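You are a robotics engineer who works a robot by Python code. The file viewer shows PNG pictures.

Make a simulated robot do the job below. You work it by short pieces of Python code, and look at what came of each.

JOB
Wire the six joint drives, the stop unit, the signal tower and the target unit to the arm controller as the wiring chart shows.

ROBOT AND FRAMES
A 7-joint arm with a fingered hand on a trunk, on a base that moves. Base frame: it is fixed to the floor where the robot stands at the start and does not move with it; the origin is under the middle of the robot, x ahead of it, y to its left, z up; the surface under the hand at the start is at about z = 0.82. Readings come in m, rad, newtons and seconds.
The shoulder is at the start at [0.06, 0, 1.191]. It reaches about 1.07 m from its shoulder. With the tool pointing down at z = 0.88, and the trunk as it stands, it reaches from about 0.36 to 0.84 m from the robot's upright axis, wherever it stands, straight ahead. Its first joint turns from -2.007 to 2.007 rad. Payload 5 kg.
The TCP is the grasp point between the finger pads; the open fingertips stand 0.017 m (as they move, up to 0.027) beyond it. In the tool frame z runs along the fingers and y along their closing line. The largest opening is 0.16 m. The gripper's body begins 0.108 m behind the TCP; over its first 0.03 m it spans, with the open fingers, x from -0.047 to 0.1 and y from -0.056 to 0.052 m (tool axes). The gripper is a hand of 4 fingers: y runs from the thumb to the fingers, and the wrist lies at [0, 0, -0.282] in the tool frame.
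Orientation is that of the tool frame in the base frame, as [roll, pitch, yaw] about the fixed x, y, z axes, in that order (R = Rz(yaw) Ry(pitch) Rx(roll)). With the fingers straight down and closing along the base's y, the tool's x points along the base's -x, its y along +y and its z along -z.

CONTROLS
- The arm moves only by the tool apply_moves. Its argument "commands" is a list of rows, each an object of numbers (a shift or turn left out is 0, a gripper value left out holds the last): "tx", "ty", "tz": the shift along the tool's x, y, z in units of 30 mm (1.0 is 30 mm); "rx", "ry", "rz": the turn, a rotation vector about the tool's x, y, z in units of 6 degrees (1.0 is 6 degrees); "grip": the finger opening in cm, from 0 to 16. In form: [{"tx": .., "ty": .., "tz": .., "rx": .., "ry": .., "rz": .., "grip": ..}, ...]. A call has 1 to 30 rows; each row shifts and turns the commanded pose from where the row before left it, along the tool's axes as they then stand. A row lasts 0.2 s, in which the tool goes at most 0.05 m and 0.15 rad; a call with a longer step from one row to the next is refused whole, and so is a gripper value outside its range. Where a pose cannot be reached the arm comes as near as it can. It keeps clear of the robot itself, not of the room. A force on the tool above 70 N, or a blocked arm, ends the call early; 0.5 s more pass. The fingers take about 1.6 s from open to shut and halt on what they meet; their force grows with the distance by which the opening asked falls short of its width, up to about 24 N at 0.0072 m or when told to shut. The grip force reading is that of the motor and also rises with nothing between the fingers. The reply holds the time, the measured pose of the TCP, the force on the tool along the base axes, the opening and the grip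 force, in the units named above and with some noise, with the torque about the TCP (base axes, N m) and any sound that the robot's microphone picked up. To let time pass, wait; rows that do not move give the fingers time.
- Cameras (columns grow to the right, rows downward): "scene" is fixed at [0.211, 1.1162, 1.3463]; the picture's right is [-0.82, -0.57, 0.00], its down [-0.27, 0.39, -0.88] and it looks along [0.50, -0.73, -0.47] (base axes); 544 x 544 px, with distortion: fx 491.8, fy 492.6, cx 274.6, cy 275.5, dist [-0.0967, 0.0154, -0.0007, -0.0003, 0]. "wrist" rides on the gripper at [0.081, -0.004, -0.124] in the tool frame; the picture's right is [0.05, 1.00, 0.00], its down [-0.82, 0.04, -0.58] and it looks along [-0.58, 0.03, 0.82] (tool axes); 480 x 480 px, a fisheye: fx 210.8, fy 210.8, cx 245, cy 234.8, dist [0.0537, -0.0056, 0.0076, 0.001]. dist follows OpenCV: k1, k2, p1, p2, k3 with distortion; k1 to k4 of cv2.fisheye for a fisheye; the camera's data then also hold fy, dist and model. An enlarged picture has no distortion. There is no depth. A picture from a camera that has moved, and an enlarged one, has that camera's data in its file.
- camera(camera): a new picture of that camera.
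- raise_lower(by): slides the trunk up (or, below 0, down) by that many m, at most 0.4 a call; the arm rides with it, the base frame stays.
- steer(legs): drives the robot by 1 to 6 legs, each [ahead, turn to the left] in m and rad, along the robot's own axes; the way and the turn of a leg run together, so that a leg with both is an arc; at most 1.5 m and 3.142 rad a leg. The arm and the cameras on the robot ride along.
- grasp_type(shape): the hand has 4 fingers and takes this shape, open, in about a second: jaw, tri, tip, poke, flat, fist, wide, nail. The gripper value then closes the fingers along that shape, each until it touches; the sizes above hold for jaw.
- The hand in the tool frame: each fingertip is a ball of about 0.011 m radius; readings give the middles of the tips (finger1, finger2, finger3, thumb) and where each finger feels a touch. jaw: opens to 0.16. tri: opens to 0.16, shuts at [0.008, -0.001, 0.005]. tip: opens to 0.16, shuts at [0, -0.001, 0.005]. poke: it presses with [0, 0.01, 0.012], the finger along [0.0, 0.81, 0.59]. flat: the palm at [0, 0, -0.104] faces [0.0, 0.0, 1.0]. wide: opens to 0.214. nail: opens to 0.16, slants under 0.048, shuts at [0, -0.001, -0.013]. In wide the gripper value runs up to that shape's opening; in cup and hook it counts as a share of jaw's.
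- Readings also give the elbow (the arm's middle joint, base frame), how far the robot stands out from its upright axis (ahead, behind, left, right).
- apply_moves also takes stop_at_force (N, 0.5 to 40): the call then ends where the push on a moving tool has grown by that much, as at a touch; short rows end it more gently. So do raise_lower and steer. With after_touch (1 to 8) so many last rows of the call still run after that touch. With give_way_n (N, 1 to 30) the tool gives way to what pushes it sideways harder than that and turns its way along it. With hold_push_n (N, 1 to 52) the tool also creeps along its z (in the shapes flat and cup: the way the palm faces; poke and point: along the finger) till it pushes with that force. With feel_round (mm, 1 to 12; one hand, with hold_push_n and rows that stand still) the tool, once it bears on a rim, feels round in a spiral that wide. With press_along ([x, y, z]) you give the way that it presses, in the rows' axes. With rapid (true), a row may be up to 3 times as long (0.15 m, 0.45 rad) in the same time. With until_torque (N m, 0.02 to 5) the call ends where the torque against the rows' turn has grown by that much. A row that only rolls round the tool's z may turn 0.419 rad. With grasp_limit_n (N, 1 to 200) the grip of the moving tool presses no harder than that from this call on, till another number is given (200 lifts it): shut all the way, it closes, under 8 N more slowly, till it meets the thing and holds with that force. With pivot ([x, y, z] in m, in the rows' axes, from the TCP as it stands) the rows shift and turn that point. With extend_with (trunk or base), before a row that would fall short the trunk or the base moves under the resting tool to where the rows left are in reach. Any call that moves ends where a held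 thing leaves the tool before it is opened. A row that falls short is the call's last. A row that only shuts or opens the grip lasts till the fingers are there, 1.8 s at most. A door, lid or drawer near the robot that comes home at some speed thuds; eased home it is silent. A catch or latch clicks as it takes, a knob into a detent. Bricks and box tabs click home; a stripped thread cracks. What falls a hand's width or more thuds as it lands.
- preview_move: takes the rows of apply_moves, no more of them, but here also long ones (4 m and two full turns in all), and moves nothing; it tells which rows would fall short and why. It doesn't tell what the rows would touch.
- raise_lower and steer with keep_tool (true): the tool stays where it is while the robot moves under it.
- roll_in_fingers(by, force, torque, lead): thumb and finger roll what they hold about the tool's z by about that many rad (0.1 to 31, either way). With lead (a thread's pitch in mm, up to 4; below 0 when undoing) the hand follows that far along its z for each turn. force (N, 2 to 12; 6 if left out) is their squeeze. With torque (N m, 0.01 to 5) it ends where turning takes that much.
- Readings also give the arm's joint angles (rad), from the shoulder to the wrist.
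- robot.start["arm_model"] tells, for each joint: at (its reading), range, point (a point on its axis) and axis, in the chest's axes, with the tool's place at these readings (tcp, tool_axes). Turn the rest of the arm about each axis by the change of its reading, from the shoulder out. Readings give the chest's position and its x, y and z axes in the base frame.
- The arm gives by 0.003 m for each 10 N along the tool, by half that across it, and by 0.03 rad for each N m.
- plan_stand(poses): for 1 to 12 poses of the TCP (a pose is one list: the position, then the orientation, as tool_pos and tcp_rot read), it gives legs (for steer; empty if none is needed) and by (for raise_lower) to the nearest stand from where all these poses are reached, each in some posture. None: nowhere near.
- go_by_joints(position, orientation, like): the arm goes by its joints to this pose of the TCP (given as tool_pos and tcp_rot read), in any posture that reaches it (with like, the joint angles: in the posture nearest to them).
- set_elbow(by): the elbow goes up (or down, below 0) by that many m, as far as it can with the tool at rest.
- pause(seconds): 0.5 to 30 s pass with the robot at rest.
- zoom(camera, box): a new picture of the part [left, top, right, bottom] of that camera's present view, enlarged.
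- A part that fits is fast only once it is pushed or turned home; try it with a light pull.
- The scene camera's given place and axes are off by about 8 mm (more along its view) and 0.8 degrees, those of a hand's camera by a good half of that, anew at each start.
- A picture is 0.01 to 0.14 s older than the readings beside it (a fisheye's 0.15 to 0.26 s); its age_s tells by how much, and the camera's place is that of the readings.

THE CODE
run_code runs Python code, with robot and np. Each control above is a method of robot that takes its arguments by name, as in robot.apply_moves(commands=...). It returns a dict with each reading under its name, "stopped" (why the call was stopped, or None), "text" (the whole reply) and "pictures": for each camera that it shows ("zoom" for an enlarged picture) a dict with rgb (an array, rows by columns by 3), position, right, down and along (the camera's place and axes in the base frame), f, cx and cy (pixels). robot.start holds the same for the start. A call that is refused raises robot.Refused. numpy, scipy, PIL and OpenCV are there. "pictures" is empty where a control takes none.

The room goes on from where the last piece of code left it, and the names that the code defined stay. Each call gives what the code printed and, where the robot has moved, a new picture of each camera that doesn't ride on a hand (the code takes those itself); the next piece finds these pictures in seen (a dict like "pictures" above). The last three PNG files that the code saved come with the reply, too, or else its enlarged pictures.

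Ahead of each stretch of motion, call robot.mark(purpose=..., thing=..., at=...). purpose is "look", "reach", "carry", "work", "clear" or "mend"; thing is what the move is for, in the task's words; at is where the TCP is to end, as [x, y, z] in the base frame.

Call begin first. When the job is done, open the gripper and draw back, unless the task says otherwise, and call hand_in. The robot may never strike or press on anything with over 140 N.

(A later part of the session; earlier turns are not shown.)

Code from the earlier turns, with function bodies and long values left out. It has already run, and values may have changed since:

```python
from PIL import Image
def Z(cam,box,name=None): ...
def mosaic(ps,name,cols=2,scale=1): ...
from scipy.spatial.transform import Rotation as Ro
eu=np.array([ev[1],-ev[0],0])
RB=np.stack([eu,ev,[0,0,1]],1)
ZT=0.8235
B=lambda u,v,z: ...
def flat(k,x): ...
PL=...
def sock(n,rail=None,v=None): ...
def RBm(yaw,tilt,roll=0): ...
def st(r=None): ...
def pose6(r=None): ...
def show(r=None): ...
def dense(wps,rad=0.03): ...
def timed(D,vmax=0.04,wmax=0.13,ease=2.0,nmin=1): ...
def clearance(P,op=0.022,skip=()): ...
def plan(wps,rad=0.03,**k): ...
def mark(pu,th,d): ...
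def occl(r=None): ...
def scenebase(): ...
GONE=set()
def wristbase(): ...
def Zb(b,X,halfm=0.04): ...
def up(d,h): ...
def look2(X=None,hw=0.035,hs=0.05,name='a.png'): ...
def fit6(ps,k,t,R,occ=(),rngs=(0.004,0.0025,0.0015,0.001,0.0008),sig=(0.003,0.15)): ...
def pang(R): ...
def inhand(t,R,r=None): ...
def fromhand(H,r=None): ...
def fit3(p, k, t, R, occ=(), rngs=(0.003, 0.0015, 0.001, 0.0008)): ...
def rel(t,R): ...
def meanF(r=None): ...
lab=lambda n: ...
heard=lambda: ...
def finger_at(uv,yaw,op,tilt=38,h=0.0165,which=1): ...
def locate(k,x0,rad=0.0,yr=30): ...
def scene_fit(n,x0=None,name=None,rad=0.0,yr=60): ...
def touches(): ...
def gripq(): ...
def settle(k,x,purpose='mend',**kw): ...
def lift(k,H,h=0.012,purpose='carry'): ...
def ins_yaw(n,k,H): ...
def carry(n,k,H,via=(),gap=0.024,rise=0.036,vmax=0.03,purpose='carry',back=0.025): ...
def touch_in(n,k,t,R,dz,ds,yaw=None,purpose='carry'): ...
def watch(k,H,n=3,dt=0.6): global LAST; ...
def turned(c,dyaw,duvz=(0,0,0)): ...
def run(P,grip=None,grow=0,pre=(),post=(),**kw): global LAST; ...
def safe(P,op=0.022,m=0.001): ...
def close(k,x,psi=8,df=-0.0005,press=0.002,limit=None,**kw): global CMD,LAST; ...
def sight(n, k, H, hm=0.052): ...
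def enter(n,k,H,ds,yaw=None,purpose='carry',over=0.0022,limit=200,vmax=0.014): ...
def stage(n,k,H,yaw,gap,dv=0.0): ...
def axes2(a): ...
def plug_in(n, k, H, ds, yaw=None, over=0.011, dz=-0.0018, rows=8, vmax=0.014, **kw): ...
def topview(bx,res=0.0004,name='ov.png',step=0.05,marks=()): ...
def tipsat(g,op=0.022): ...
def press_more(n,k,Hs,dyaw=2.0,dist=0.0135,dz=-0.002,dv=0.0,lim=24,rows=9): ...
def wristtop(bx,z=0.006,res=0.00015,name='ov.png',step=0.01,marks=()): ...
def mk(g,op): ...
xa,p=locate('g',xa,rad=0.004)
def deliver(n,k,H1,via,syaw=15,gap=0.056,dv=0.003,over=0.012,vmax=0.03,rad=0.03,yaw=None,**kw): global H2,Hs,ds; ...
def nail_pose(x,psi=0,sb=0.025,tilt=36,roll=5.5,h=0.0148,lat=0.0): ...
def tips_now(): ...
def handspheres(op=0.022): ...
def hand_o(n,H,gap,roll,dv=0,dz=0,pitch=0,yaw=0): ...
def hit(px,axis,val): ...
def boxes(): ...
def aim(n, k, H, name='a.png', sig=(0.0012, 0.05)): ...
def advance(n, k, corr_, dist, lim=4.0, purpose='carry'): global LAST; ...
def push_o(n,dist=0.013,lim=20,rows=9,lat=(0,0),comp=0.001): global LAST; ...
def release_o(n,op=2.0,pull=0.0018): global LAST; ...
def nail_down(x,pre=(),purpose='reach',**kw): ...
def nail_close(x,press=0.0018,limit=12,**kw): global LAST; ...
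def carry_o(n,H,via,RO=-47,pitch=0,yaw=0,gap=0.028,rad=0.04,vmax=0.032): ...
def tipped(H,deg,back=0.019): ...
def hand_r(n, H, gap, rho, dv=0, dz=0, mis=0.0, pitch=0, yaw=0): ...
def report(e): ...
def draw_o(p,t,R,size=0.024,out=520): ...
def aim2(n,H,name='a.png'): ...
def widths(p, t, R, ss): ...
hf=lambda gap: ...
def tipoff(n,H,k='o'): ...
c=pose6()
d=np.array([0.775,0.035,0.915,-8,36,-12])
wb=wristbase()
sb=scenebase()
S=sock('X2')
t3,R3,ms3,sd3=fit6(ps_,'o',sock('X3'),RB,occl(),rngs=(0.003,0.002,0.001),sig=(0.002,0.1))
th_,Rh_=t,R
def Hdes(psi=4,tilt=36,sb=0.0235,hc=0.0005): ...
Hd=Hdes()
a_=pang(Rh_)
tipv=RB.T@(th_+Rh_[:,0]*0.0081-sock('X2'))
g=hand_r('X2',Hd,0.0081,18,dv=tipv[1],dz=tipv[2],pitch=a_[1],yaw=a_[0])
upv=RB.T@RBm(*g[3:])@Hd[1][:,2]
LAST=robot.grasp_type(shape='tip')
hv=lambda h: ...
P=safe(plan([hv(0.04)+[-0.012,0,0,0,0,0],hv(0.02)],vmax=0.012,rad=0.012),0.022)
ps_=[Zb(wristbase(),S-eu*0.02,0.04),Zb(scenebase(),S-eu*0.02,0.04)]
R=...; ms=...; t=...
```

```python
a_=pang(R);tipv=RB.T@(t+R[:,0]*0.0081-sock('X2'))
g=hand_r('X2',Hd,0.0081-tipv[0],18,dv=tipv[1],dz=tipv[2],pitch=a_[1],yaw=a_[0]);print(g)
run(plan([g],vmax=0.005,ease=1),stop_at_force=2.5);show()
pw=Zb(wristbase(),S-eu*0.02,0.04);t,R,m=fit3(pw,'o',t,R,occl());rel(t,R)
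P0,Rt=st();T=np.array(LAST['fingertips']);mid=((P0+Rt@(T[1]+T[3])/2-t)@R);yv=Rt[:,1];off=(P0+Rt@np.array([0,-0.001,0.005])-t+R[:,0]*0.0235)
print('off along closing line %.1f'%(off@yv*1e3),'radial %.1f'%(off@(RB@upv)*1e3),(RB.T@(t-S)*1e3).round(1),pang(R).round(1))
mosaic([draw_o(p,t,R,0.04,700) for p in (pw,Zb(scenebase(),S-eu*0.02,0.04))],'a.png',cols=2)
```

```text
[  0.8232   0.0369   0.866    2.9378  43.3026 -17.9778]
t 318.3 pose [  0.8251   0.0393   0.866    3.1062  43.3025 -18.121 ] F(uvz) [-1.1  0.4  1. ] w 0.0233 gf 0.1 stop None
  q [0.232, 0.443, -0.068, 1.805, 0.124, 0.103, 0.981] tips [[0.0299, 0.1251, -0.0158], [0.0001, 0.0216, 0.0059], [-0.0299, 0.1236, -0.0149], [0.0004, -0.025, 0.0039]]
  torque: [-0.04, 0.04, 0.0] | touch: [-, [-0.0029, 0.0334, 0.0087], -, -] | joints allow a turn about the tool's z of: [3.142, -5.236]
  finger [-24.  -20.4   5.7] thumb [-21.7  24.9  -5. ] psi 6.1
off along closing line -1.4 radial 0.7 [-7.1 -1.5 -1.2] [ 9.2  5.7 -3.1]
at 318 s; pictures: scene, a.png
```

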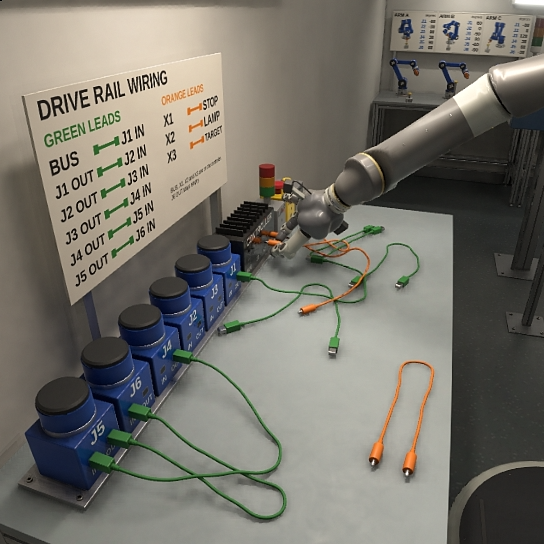

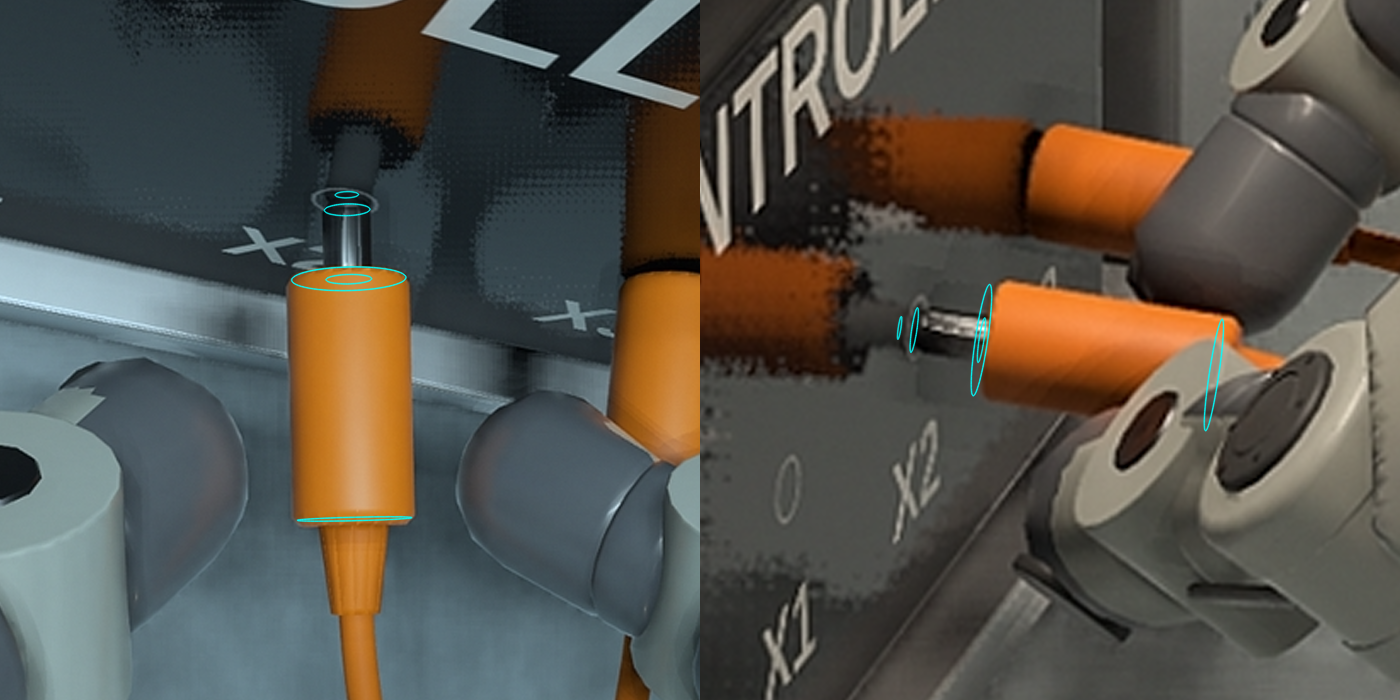

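```python
LAST=robot.apply_moves(commands=[{'grip':0}],grasp_limit_n=200);show()
pw=Zb(wristbase(),S-eu*0.02,0.04);t,R,m=fit3(pw,'o',t,R,occl());rel(t,R);a_=pang(R);print((RB.T@(t-S)*1e3).round(1),a_.round(1),len(m['I']))
assert touches()[1] is not None and touches()[3] is not None
Hh=inhand(t,R);tp=t+R[:,0]*0.0081;tipv=RB.T@(tp-S)
hf=lambda gap,s:hand_r('X2',Hh,gap-tipv[0],18,dv=tipv[1],dz=tipv[2]-0.0004*s,pitch=a_[1]+(1.5-a_[1])*s,yaw=a_[0]*(1-s))
P=np.array([hf(0.0081-0.0008*s,s) for s in(0.33,0.67,1)]+[hf(g_,1) for g_ in np.linspace(0.0073,-0.0065,10)[1:]]+[hf(-0.0065,1)])
print(clearance([hf(0,1)],0.01))
mark('work','orange lead plug into X2',hf(0,1));run(P,stop_at_force=22);show();print(meanF())
look2(X=sock('X2')-eu*0.008,hw=0.022,hs=0.018);
```

```text
t 319.8 pose [  0.8238   0.0379   0.8647   3.1709  43.3347 -18.0215] F(uvz) [0.4 0.7 0.4] w 0.0107 gf 24.3 stop None
  q [0.234, 0.445, -0.068, 1.803, 0.124, 0.103, 0.981] tips [[0.0303, 0.1093, -0.0029], [0.0006, 0.013, 0.0068], [-0.0306, 0.1101, -0.0026], [0.0005, -0.0166, 0.0028]]
  mean force: [0.21, -0.01, 0.06] | torque: [-0.03, 0.01, 0.0] | touch: [-, [-0.0002, 0.0059, 0.0045], -, [0.0008, -0.008, 0.0033]] | joints allow a turn about the tool's z of: [3.142, -5.236]
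  finger [-21.9 -13.1   1.8] thumb [-22.4  16.4  -3.1] psi 5.8
[-9.2 -2.2 -1.4] [ 9.   5.7 -3.1] 51
{'plate': 0.0192, 'ctl': 0.0039, 'fins': 0.0192, 'units': 0.0059}
t 322.5 pose [  0.8349   0.0423   0.867   -4.6114  38.6768 -17.8672] F(uvz) [-12.    1.8   0.4] w 0.0112 gf 24.5 stop None
  q [-0.15, 0.532, -0.482, 1.686, 0.066, 0.305, 1.196] tips [[0.0299, 0.0948, 0.0039], [0.0006, 0.013, 0.0068], [-0.03, 0.0944, 0.004], [-0.0003, -0.0161, 0.0027]]
  torque: [-0.01, 0.0, 0.07] | touch: [-, [0.0003, 0.0068, 0.0038], -, [0.0007, -0.0066, 0.0031]] | joints allow a turn about the tool's z of: [2.793, -5.061] | heard: snap
[-11.9839   1.8102   0.4   ]
at 323 s; pictures: scene, a.png
```

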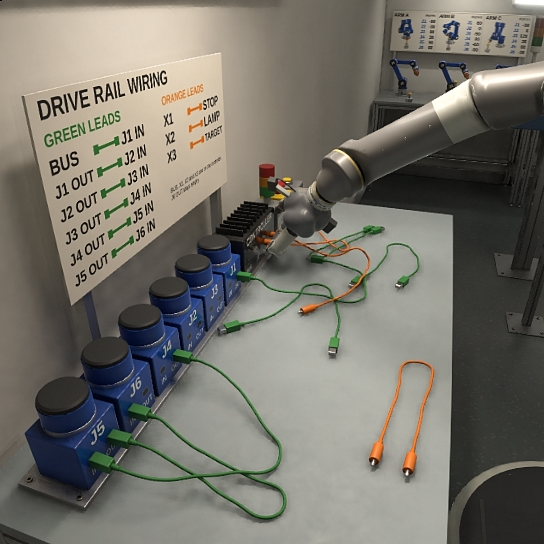

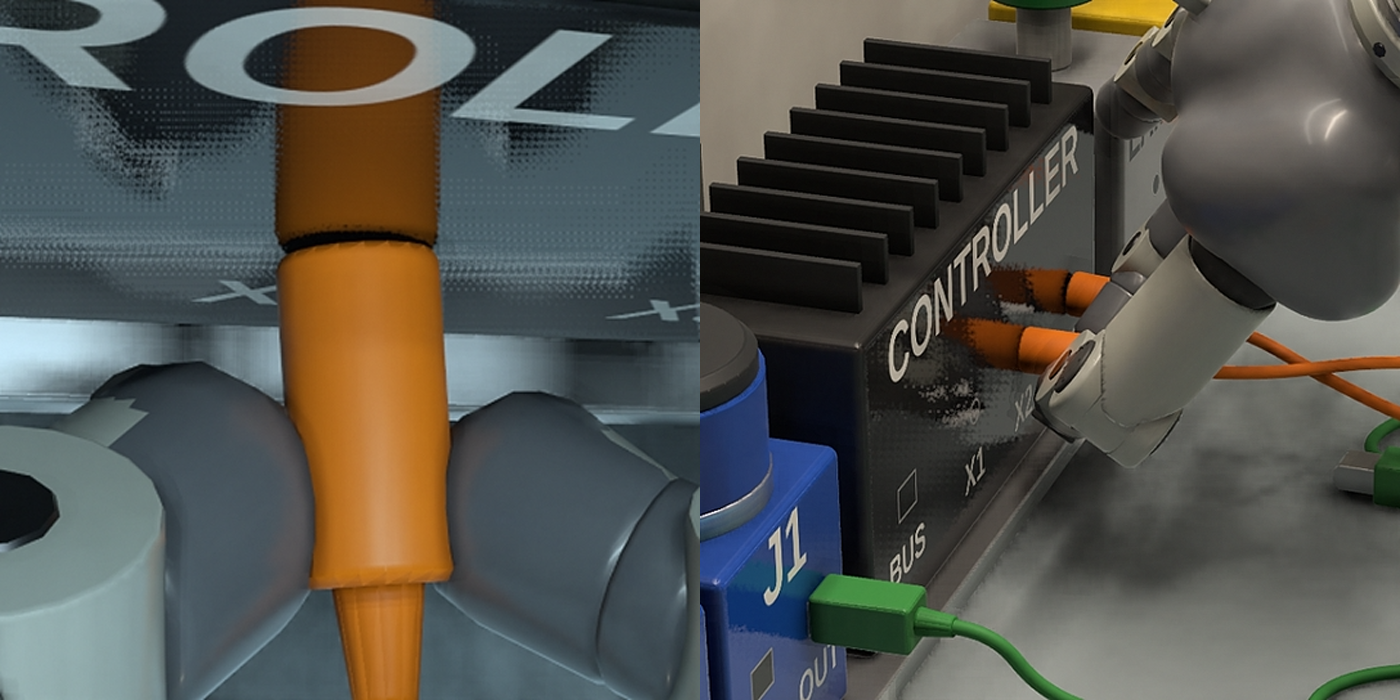

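```python
release_o('X2',op=2.0);GONE.add('O3b')
p=Zb(wristbase(),B(0.78,-0.22,ZT+0.007),0.09);Image.fromarray(p['rgb']).resize((700,700)).save('a.png')
topview((0.55,0.87,-0.34,0.1),res=0.0005)
```

```text
pull F [ 3.   0.8 -1.3] [] [None, [0.0002, 0.0072, 0.0041], None, [0.002, -0.0063, 0.0028]]
t 324.7 pose [  0.8307   0.0419   0.8674  -4.5654  39.0506 -17.8739] F(uvz) [ 0.2 -0.3  0.7] w 0.0211 gf 0.0 stop None
  q [-0.152, 0.52, -0.483, 1.703, 0.068, 0.291, 1.197] tips [[0.0296, 0.1158, -0.0074], [-0.0004, 0.0204, 0.0063], [-0.0305, 0.1147, -0.0066], [0.0, -0.0219, 0.0051]]
  mean force: [1.06, 0.93, -0.21] | torque: [-0.02, 0.04, 0.02] | joints allow a turn about the tool's z of: [2.793, -5.061]
at 325 s; pictures: scene, b.png, a.png, ov.png
```

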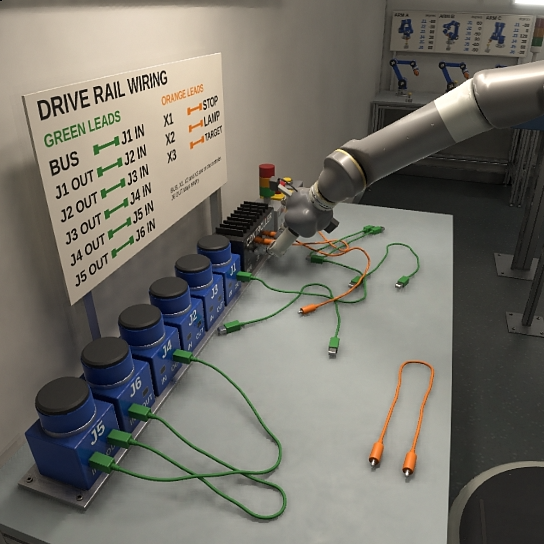

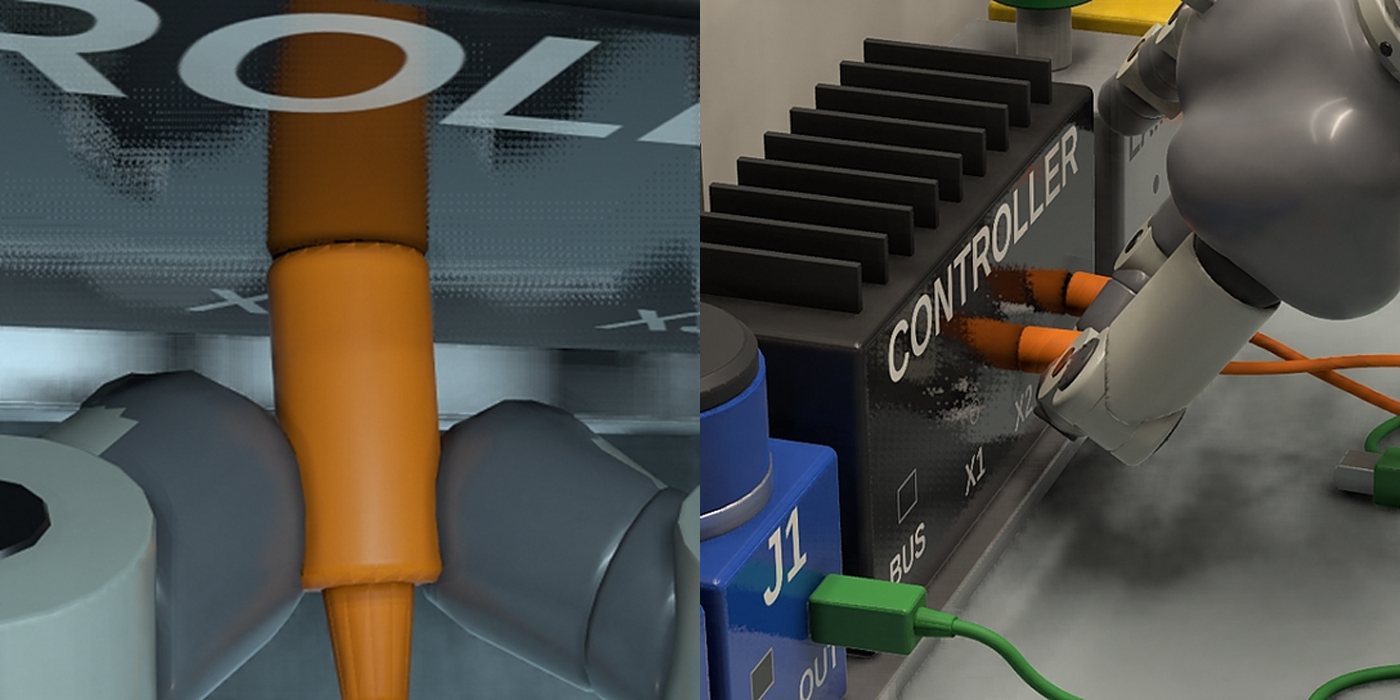

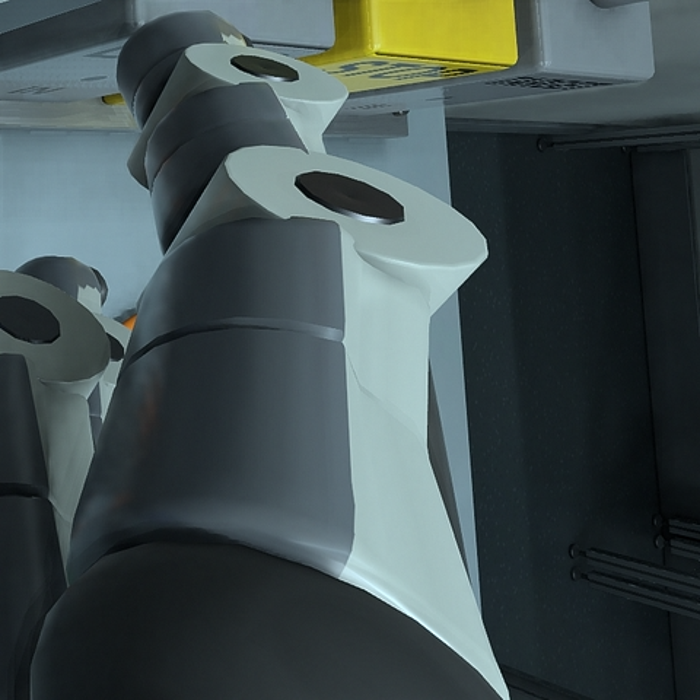

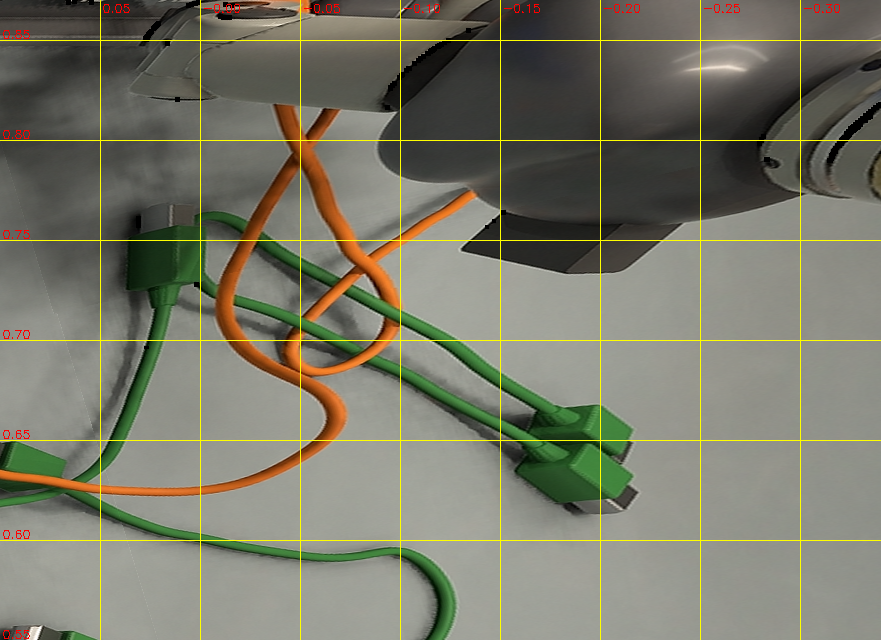

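```python
c=pose6();d=np.array([0.805,-0.205,0.88,-20,36,0])
P=safe(plan([c+np.r_[upv*0.03,0,0,0]+[-0.008,0,0,0,0,0],[0.795,0.0,0.92,-12,36,-8],[0.80,-0.16,0.905,-20,36,0],d],rad=0.025))
mark('reach','orange lead plug',d);run(P);show()
xa,p=locate('o',[0.793,-0.24,-88],rad=0.025,yr=35);PL['O3a']=xa
wristtop((0.66,0.87,-0.31,-0.10),res=0.00025,step=0.02)
```

```text
rows 10 {'ctl': 0.016}
t 327.2 pose [  0.8035  -0.204    0.8784 -19.9468  35.81     0.1205] F(uvz) [ 0.1 -0.2  0.1] w 0.0216 gf 0.1 stop None
  q [0.468, 0.695, -0.288, 1.281, 0.375, 0.74, 0.77] tips [[0.0303, 0.125, -0.0153], [0.0002, 0.021, 0.0061], [-0.03, 0.1211, -0.0125], [0.0, -0.0219, 0.0051]]
  torque: [0.01, 0.01, 0.01] | joints allow a turn about the tool's z of: [2.618, -4.538]
search [  0.798  -0.22  -75.   ] 0.69
plug [  6.3186 -20.7843  76.6897] rms 99.00 n 0
Traceback (most recent call last):
  File "code130", line 4, in <module>
    xa,p=locate('o',[0.793,-0.24,-88],rad=0.025,yr=35);PL['O3a']=xa
         ~~~~~~^^^^^^^^^^^^^^^^^^^^^^^^^^^^^^^^^^^^^^^
  File "code61", line 15, in locate
    x,ms,e=fit_flat([p],k,x0,occl());print('plug',x,'rms %.2f n %d'%(e,len(ms[0]['I'])));assert e<3
                                                                                                ^^^
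AssertionError
at 327 s; pictures: scene, 1140_zoom.png
```

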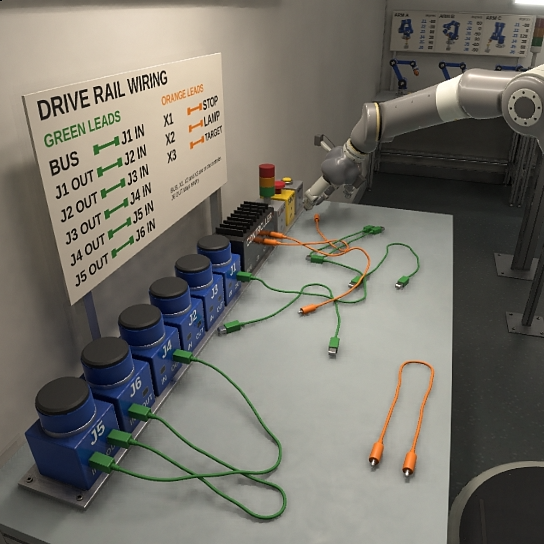

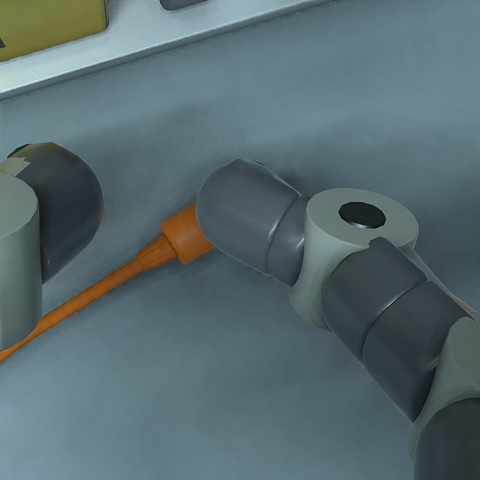

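```python
xa=scene_fit('O3a',[0.80,-0.238,-78],rad=0.012,yr=20,name='a.png');PL['O3a']=xa
wristtop((0.70,0.87,-0.29,-0.12),res=0.00022,step=0.02)
```

```text
search [  0.8075  -0.2485 -74.    ] 0.82
O3a scene [  0.8027  -0.2357 -76.0894] rms 0.27 58 of 69 was [  0.809   -0.2712 -63.8922]
at 327 s; pictures: a.png, ov.png
```

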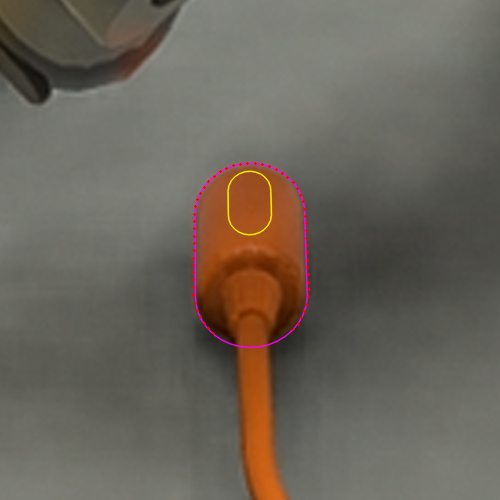

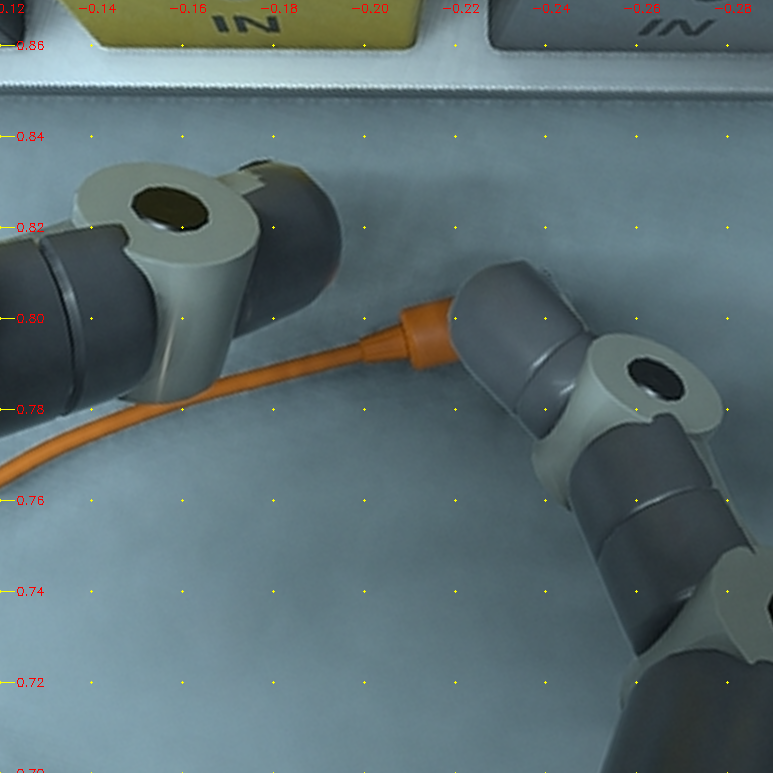

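```python
A0=finger_at([0.799,-0.152],0,0.0,tilt=36,h=0.0158,which=3)
P=safe(np.r_[plan([up(A0,0.025),up(A0,0.004)],vmax=0.016,rad=0.012,ease=1),[up(A0,h) for h in np.arange(0.0025,-0.003,-0.0012)]])
mark('reach','orange lead, drawn clear of the rail',A0);run(P,grip=0.2,stop_at_force=2.5);print(touches(),tips_now())
c=pose6();A1=c+[-0.060,-0.022,0.0004,0,0,0]
run(timed(dense([c+[0,0,0.0004,0,0,0],A1]),vmax=0.006,ease=1),stop_at_force=6);show()
xa=scene_fit('O3a',[0.775,-0.24,-62],rad=0.025,yr=25);PL['O3a']=xa
wristtop((0.62,0.87,-0.33,-0.08),res=0.0003,step=0.02,marks=[])
```

```text
rows 10 {'table': 0.0006}
[None, None, [-0.0358, 0.0987, 0.0107], None] [[ 0.8248 -0.2612  0.0445]
 [ 0.8011 -0.173   0.0252]
 [ 0.7761 -0.2658  0.0096]
 [ 0.8012 -0.1576  0.0262]]
t 333.4 pose [ 0.7374 -0.187   0.8501 -0.2504 36.2685 -0.2122] F(uvz) [0.6 0.2 0.7] w 0.0 gf 24.8 stop None
  q [0.752, 0.607, -0.019, 1.485, 0.496, 0.775, 0.173] tips [[0.0303, 0.095, 0.0041], [-0.0002, 0.0068, 0.005], [-0.0296, 0.0996, 0.0035], [0.0005, -0.0086, 0.0041]]
  torque: [-0.06, -0.01, 0.05] | touch: [-, -, [-0.0366, 0.0994, 0.0109], -] | joints allow a turn about the tool's z of: [3.142, -4.189]
search [  0.798   -0.2425 -87.    ] 0.73
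O3a scene [  0.8028  -0.2357 -76.0731] rms 0.26 57 of 68 was [  0.8027  -0.2357 -76.0894]
at 333 s; pictures: scene, ov.png
```

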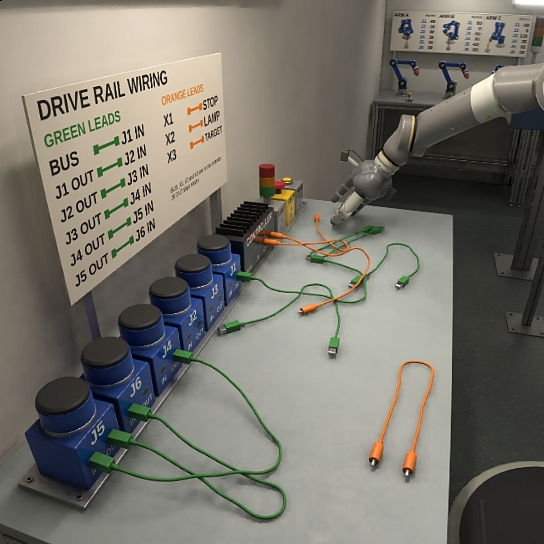

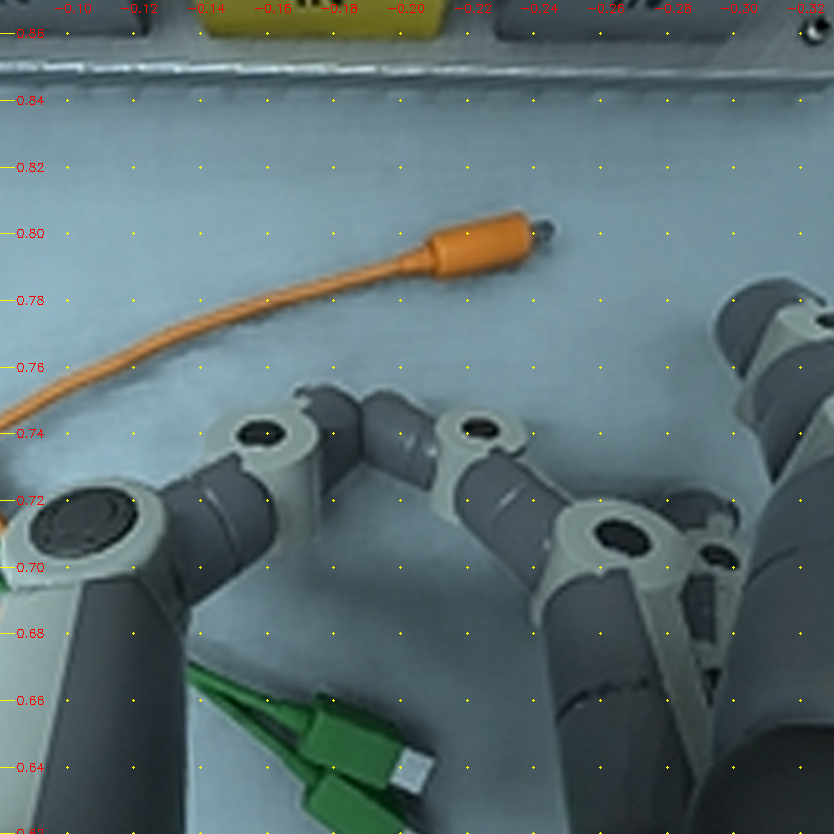

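```python
A0=finger_at([0.799,-0.148],0,0.008,tilt=36,h=0.0160,which=3);A0[5]=-0.5
P=safe(np.r_[plan([pose6()+[0.02,0.006,0.008,0,0,0],up(A0,0.016),up(A0,0.004)],vmax=0.016,rad=0.012,ease=1),[up(A0,h) for h in np.arange(0.0025,-0.003,-0.0012)]])
mark('mend','orange lead, drawn clear of the rail',A0);run(P,grip=0.8,stop_at_force=3.0);print(touches(),tips_now())
assert tips_now()[3][2]<0.0185
c=pose6();A1=c+[-0.058,-0.020,0.0004,0,0,0]
run(timed(dense([c+[0,0,0.0004,0,0,0],A1]),vmax=0.006,ease=1),stop_at_force=6);show()
wristtop((0.62,0.87,-0.33,-0.08),res=0.0003,step=0.02,marks=[])
```

```text
rows 11 {'table': 0.001}
[None, None, None, [-0.008, -0.0192, 0.0192]] [[ 0.8127 -0.2894  0.0502]
 [ 0.8009 -0.1804  0.0157]
 [ 0.7657 -0.2869  0.0133]
 [ 0.8    -0.1499  0.0172]]
t 340.7 pose [ 0.7384 -0.1861  0.8403 -0.215  35.7527 -0.1671] F(uvz) [ 0.6 -0.1  0.7] w 0.0091 gf 0.1 stop None
  q [0.745, 0.62, -0.023, 1.485, 0.496, 0.766, 0.178] tips [[0.03, 0.1241, -0.0146], [0.0001, 0.015, 0.006], [-0.0297, 0.1217, -0.0121], [-0.0001, -0.0171, 0.0038]]
  torque: [-0.03, 0.0, -0.03] | joints allow a turn about the tool's z of: [3.142, -4.189]
at 341 s; pictures: scene, ov.png
```

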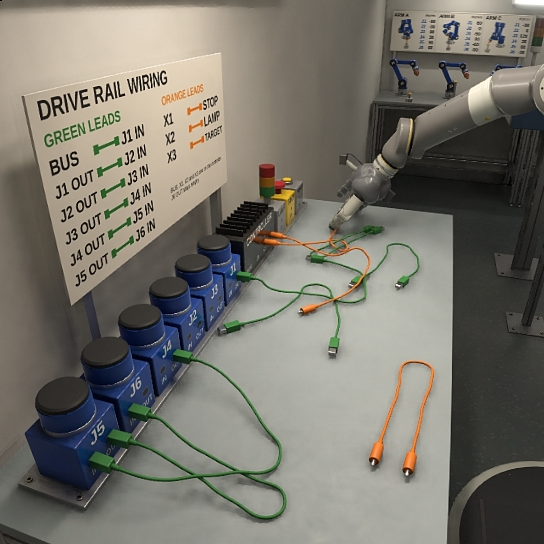

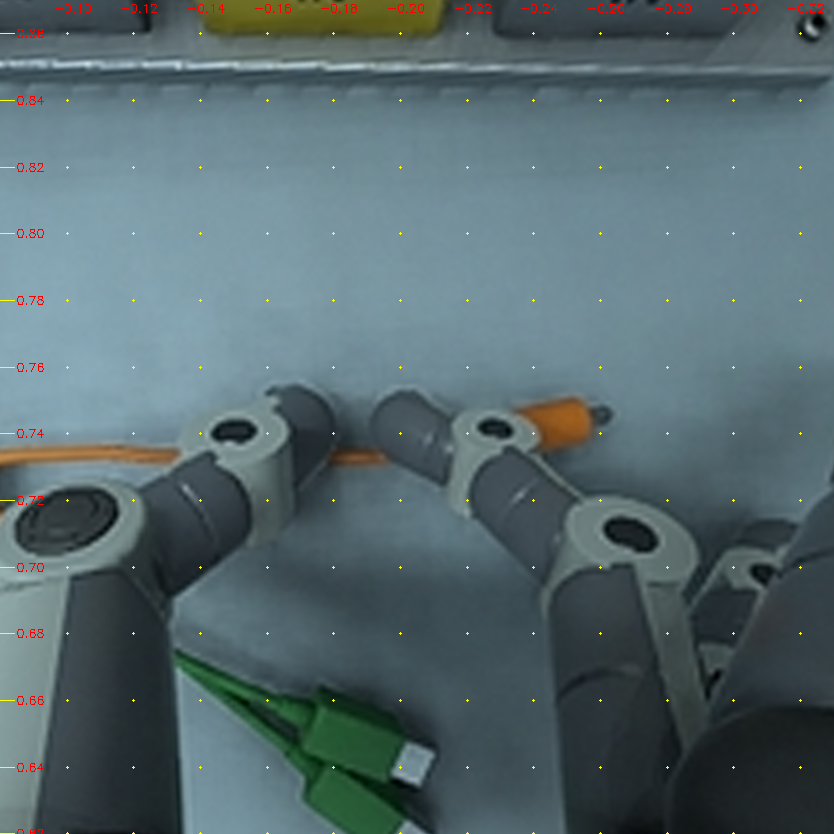

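```python
c=pose6();d=c+[0.008,-0.012,0.038,-22,0,-2]
mark('reach','orange lead plug',d);run(plan([c+[0.005,0,0.012,0,0,0],d],rad=0.008,vmax=0.02,ease=1))
LAST=robot.grasp_type(shape='nail')
GN=dict(psi=0,sb=0.023,tilt=32,roll=-4.5)
xa=scene_fit('O3a',[0.745,-0.256,-79],rad=0.012,yr=20)
g=nail_pose(xa,**GN);hov=up(g,0.026);P=safe(plan([hov]),0.04)
mark('reach','orange lead plug',hov);run(P,grip=2.2);show()
xa,p=locate('o',xa,rad=0.01,yr=15);g=nail_pose(xa,**GN);R_=RB.T@RBm(*g[3:]);print('i3',g[:3]+R_@np.array([-0.03,0.124,-0.014])-[0,0,ZT],clearance([g],0.022))
wristtop((0.58,0.87,-0.33,-0.08),res=0.0003,step=0.02,marks=[(g[:3]+R_@np.array([-0.03,y_,z_]))[:2] for y_,z_ in((0.124,-0.014),(0.1,0))])
```

```text
search [  0.7465  -0.259  -93.    ] 0.79
O3a scene [  0.7464  -0.2501 -96.3402] rms 0.34 61 of 73 was [  0.8028  -0.2357 -76.0731]
rows 13 {'units': 0.0072}
t 346.0 pose [  0.7478  -0.2344   0.8506 -96.4618  32.0149  -4.3071] F(uvz) [ 0.2 -0.3  0.1] w 0.0211 gf 0.0 stop None
  q [0.122, 1.178, -1.096, 0.773, 0.012, 1.531, 2.115] tips [[0.0293, 0.1227, -0.0127], [-0.0001, 0.0199, -0.0119], [-0.0298, 0.1234, -0.0137], [0.0002, -0.0237, -0.0143]]
  torque: [0.01, -0.02, -0.02] | joints allow a turn about the tool's z of: [1.047, -5.411]
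search [  0.7469  -0.2526 -93.3402] 1.0
plug [  0.7461  -0.2519 -96.6857] rms 0.99 n 89
i3 [ 0.626  -0.1887  0.0105] {'table': 0.0004, 'plate': 0.0198, 'units': 0.0163}
at 346 s; pictures: scene, ov.png
```

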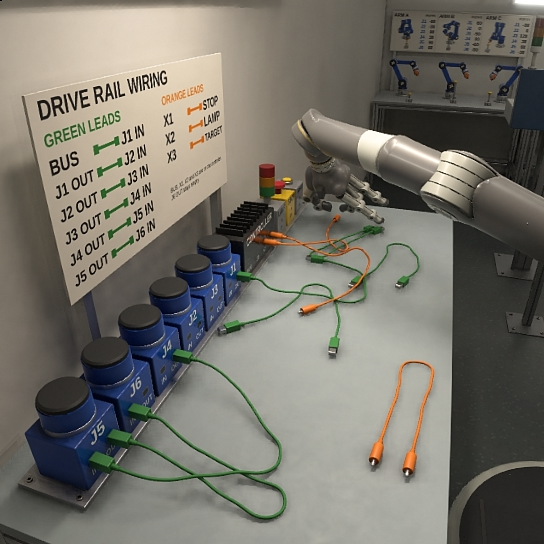

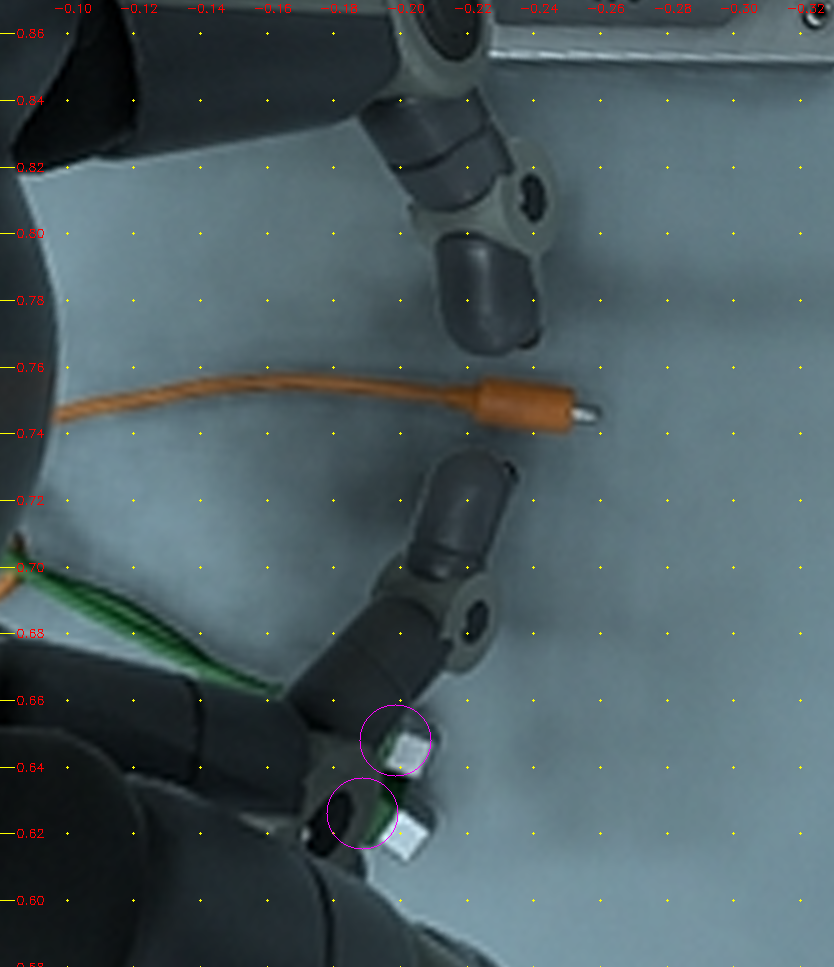

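```python
ex,ey=axes2(xa[2]);GN=dict(psi=0,sb=0.023,tilt=32,roll=-4.7);g=nail_pose(xa,**GN);A0=g+np.r_[ex*0.036,0.0035,0,0,0]
P=safe(np.r_[plan([up(A0,0.016),A0],vmax=0.012,rad=0.012,ease=1),timed(dense([A0,up(g,0.0035)]),vmax=0.006,ease=1),[up(g,h) for h in np.arange(0.0023,-0.0041,-0.0012)]])
mark('reach','orange lead plug',g);run(P,stop_at_force=3.0);print('dz %.1f'%((pose6()[2]-g[2])*1e3),touches(),tips_now(),pose6()-g)
xa,p=locate('o',xa);rel(*flat('o',xa))
wristtop((0.56,0.87,-0.33,-0.08),res=0.0003,step=0.02)
```

```text
rows 20 {'table': -0.0028, 'plate': 0.017, 'units': 0.0148}
dz 3.3 [None, None, [-0.0348, 0.0977, -0.0197], None] [[ 0.6239 -0.2397  0.046 ]
 [ 0.7256 -0.2271  0.0187]
 [ 0.6276 -0.1905  0.0123]
 [ 0.7699 -0.2306  0.0184]] [-0.0007  0.0006  0.0033  0.0289  0.0965 -0.0899]
plug [  0.7457  -0.2505 -95.6468] rms 1.34 n 89
  finger [-21.3 -22.3  11.6] thumb [-22.2  22.1  11.4] psi 1.0
Traceback (most recent call last):
  File "code92", line 2, in wristtop
    p=Zb(wristbase(),B((bx[0]+bx[1])/2,(bx[2]+bx[3])/2,ZT+z),0.62*max(bx[1]-bx[0],bx[3]-bx[2]))
  File "code24", line 11, in Zb
    p=_Zb0(b,X,halfm)
  File "code15", line 46, in Zb
    p=Z(cam,[l,t,l+2*half,t+2*half]);p['cam']=cam;return p
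  File "code2", line 4, in Z
    r=robot.zoom(camera=cam,box=[int(b) for b in box])
Refused: -54 is not a number from 0 to 480
at 351 s; pictures: scene, 1174_zoom.png
```

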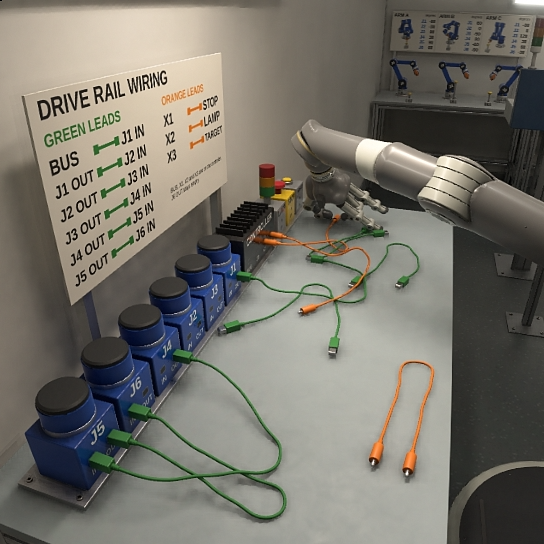

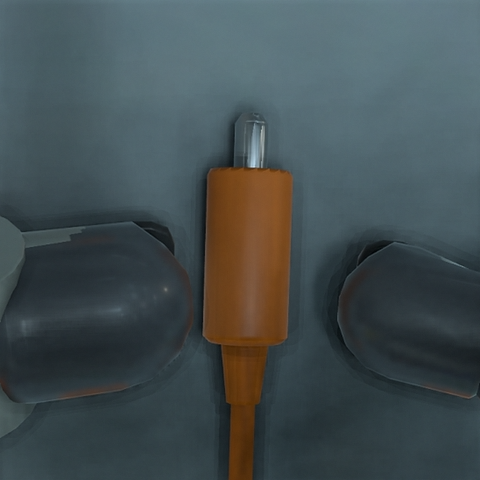

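```python
GN2=dict(GN,roll=-7.0);g=nail_pose(xa,**GN2)
P=np.array([up(g,h) for h in np.arange(0.003,-0.0041,-0.0012)]);mark('reach','orange lead plug',g);run(P,stop_at_force=3.0)
print('dz %.1f'%((pose6()[2]-g[2])*1e3),touches(),tips_now()[[1,3],2])
xa,p=locate('o',xa);rel(*flat('o',xa));assert tips_now()[3,2]<0.0168
xa,H0=nail_close(xa,**GN2)
H1,pb=lift('o',H0,h=0.028);print(touches());t,R=fromhand(H1)
mosaic([draw_o(Zb(wristbase(),t-R[:,0]*0.012,0.03),t,R,0.03,600),Z('scene',[300,170,400,270])['rgb']],'a.png',cols=2)
```

```text
dz 0.4 [None, None, None, [-0.0082, -0.0253, -0.0018]] [0.0173 0.0157]
plug [  0.7458  -0.2506 -95.7775] rms 1.21 n 89
  finger [-22.6 -22.3  10.3] thumb [-24.3  22.1   8.6] psi -0.0
  xy error [-0.4 -0.9]
plug [  0.7444  -0.2502 -95.0213] rms 1.30 n 54
  finger [-22.5 -12.5   8.9] thumb [-22.8  17.5   6.6] psi 0.8
  w 0.0069 gf 6.6 F [ 0.3 -0.1  2.5] [None, [-0.0002, 0.004, -0.0066], [-0.0348, 0.116, -0.0003], [-0.003, -0.0124, -0.006]]
  normals down: finger 46 thumb 29 w 0.0051 gf 5.7
  finger [-21.9 -11.9   8. ] thumb [-23.1  17.6   6.6] psi 0.6
[None, [-0.0008, 0.0047, -0.0044], None, [-0.0006, -0.0091, -0.0053]]
at 355 s; pictures: scene, a.png
```

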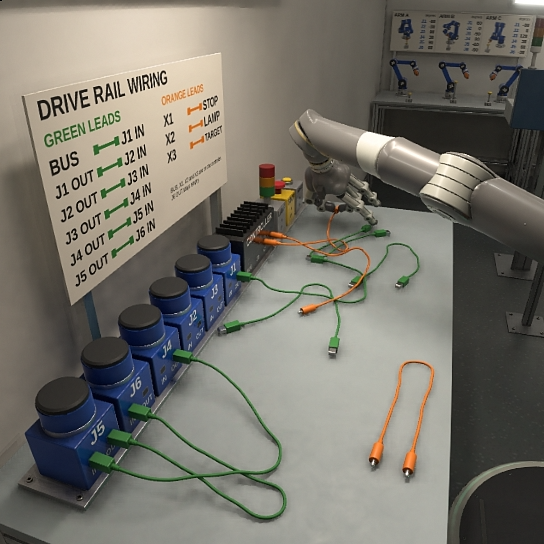

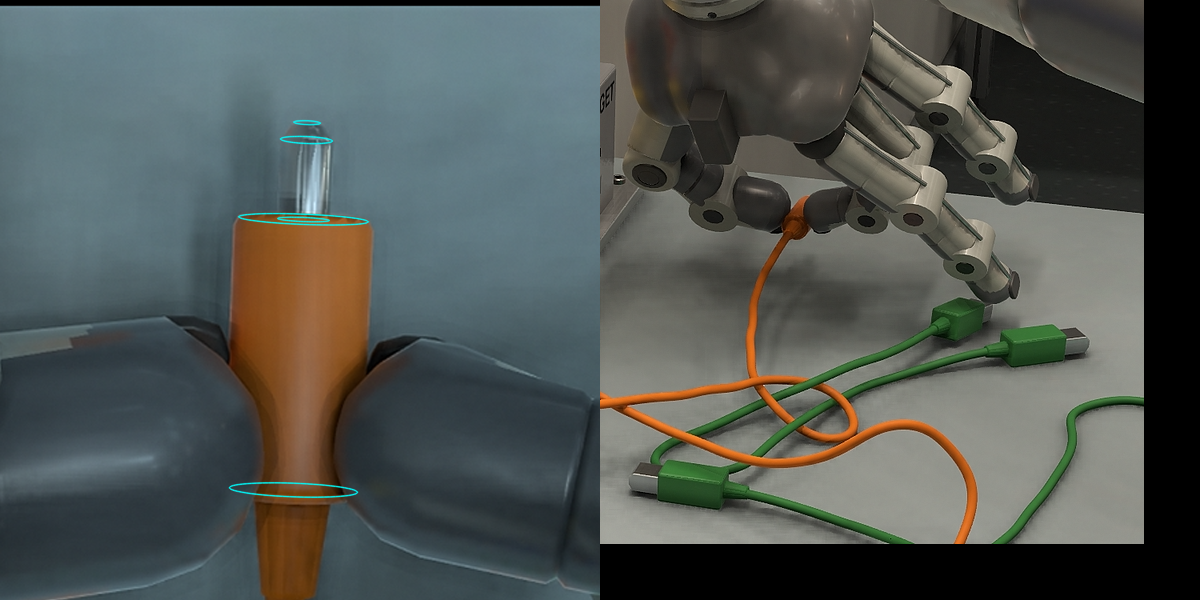

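```python
def carry_r(n,H,via,rho=47,mis=2.0,gap=0.03,rad=0.03,vmax=0.03,dvv=(-0.008,-0.004)):
    d=hand_r(n,H,gap,rho,mis=mis);report(hand_r(n,H,0,rho,mis=mis))
    P=safe(plan(list(via)+[up(d,0.03)+[dvv[0],dvv[1],0,-2,0,6],d],rad=rad,vmax=vmax,wmax=0.11),0.005)
    mark('carry','orange lead plug to '+lab(n),d);run(P,post=[{'tx':0}]*2,grasp_limit_n=200);show()
    assert touches()[1] is not None and touches()[3] is not None
    return aim2(n,H)
c=pose6()
H2,tip=carry_r('LAMP',H1,[c+[0.003,0.012,0.028,12,0,-2],[0.76,-0.16,0.895,-40,33,-20]])
```

```text
[  0.842  -0.094   0.864  -3.816  34.747 -46.937] {'table': 0.0052, 'plate': 0.0097, 'ctl': 0.0162, 'fins': 0.017, 'units': 0.01, 'stopbtn': 0.0066, 'tower': 0.0177} i1 [ 0.8664 -0.1502  0.9417] lens [0.846 0.017 0.963] PIP [ 0.826 -0.024  0.017]
rows 19 {'table': 0.0045}
t 359.6 pose [  0.8123  -0.093    0.8652  -4.383   35.0546 -46.8102] F(uvz) [-0.5 -0.3  0.6] w 0.0028 gf 10.8 stop None
  q [-0.398, 0.813, -0.965, 1.695, -0.096, 0.134, 1.335] tips [[0.0298, 0.0934, 0.0052], [0.0, 0.0113, -0.0108], [-0.0302, 0.0925, 0.0047], [-0.0004, -0.0172, -0.0129]]
  mean force: [0.52, -0.22, 0.21] | torque: [0.02, -0.02, 0.01] | touch: [-, [0.0014, 0.0056, -0.0029], -, [0.0013, -0.0093, -0.0032]] | joints allow a turn about the tool's z of: [2.967, -5.236]
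socket [(0.9, array([ 0.8,  0.5, -0.2])), (0.96, array([-0. , -0. ,  0.1]))] 
 tip [-19.1  -0.9   0.1] moved [ 1.4 -1.  -1.1] ang [ -1.9   1.9 -39.6] was [ -1.8   1.7 -40. ] sd [0.1 0.1 0.3] [0.9 1.  0.5] [55, 42]
at 360 s; pictures: scene, a.png
```

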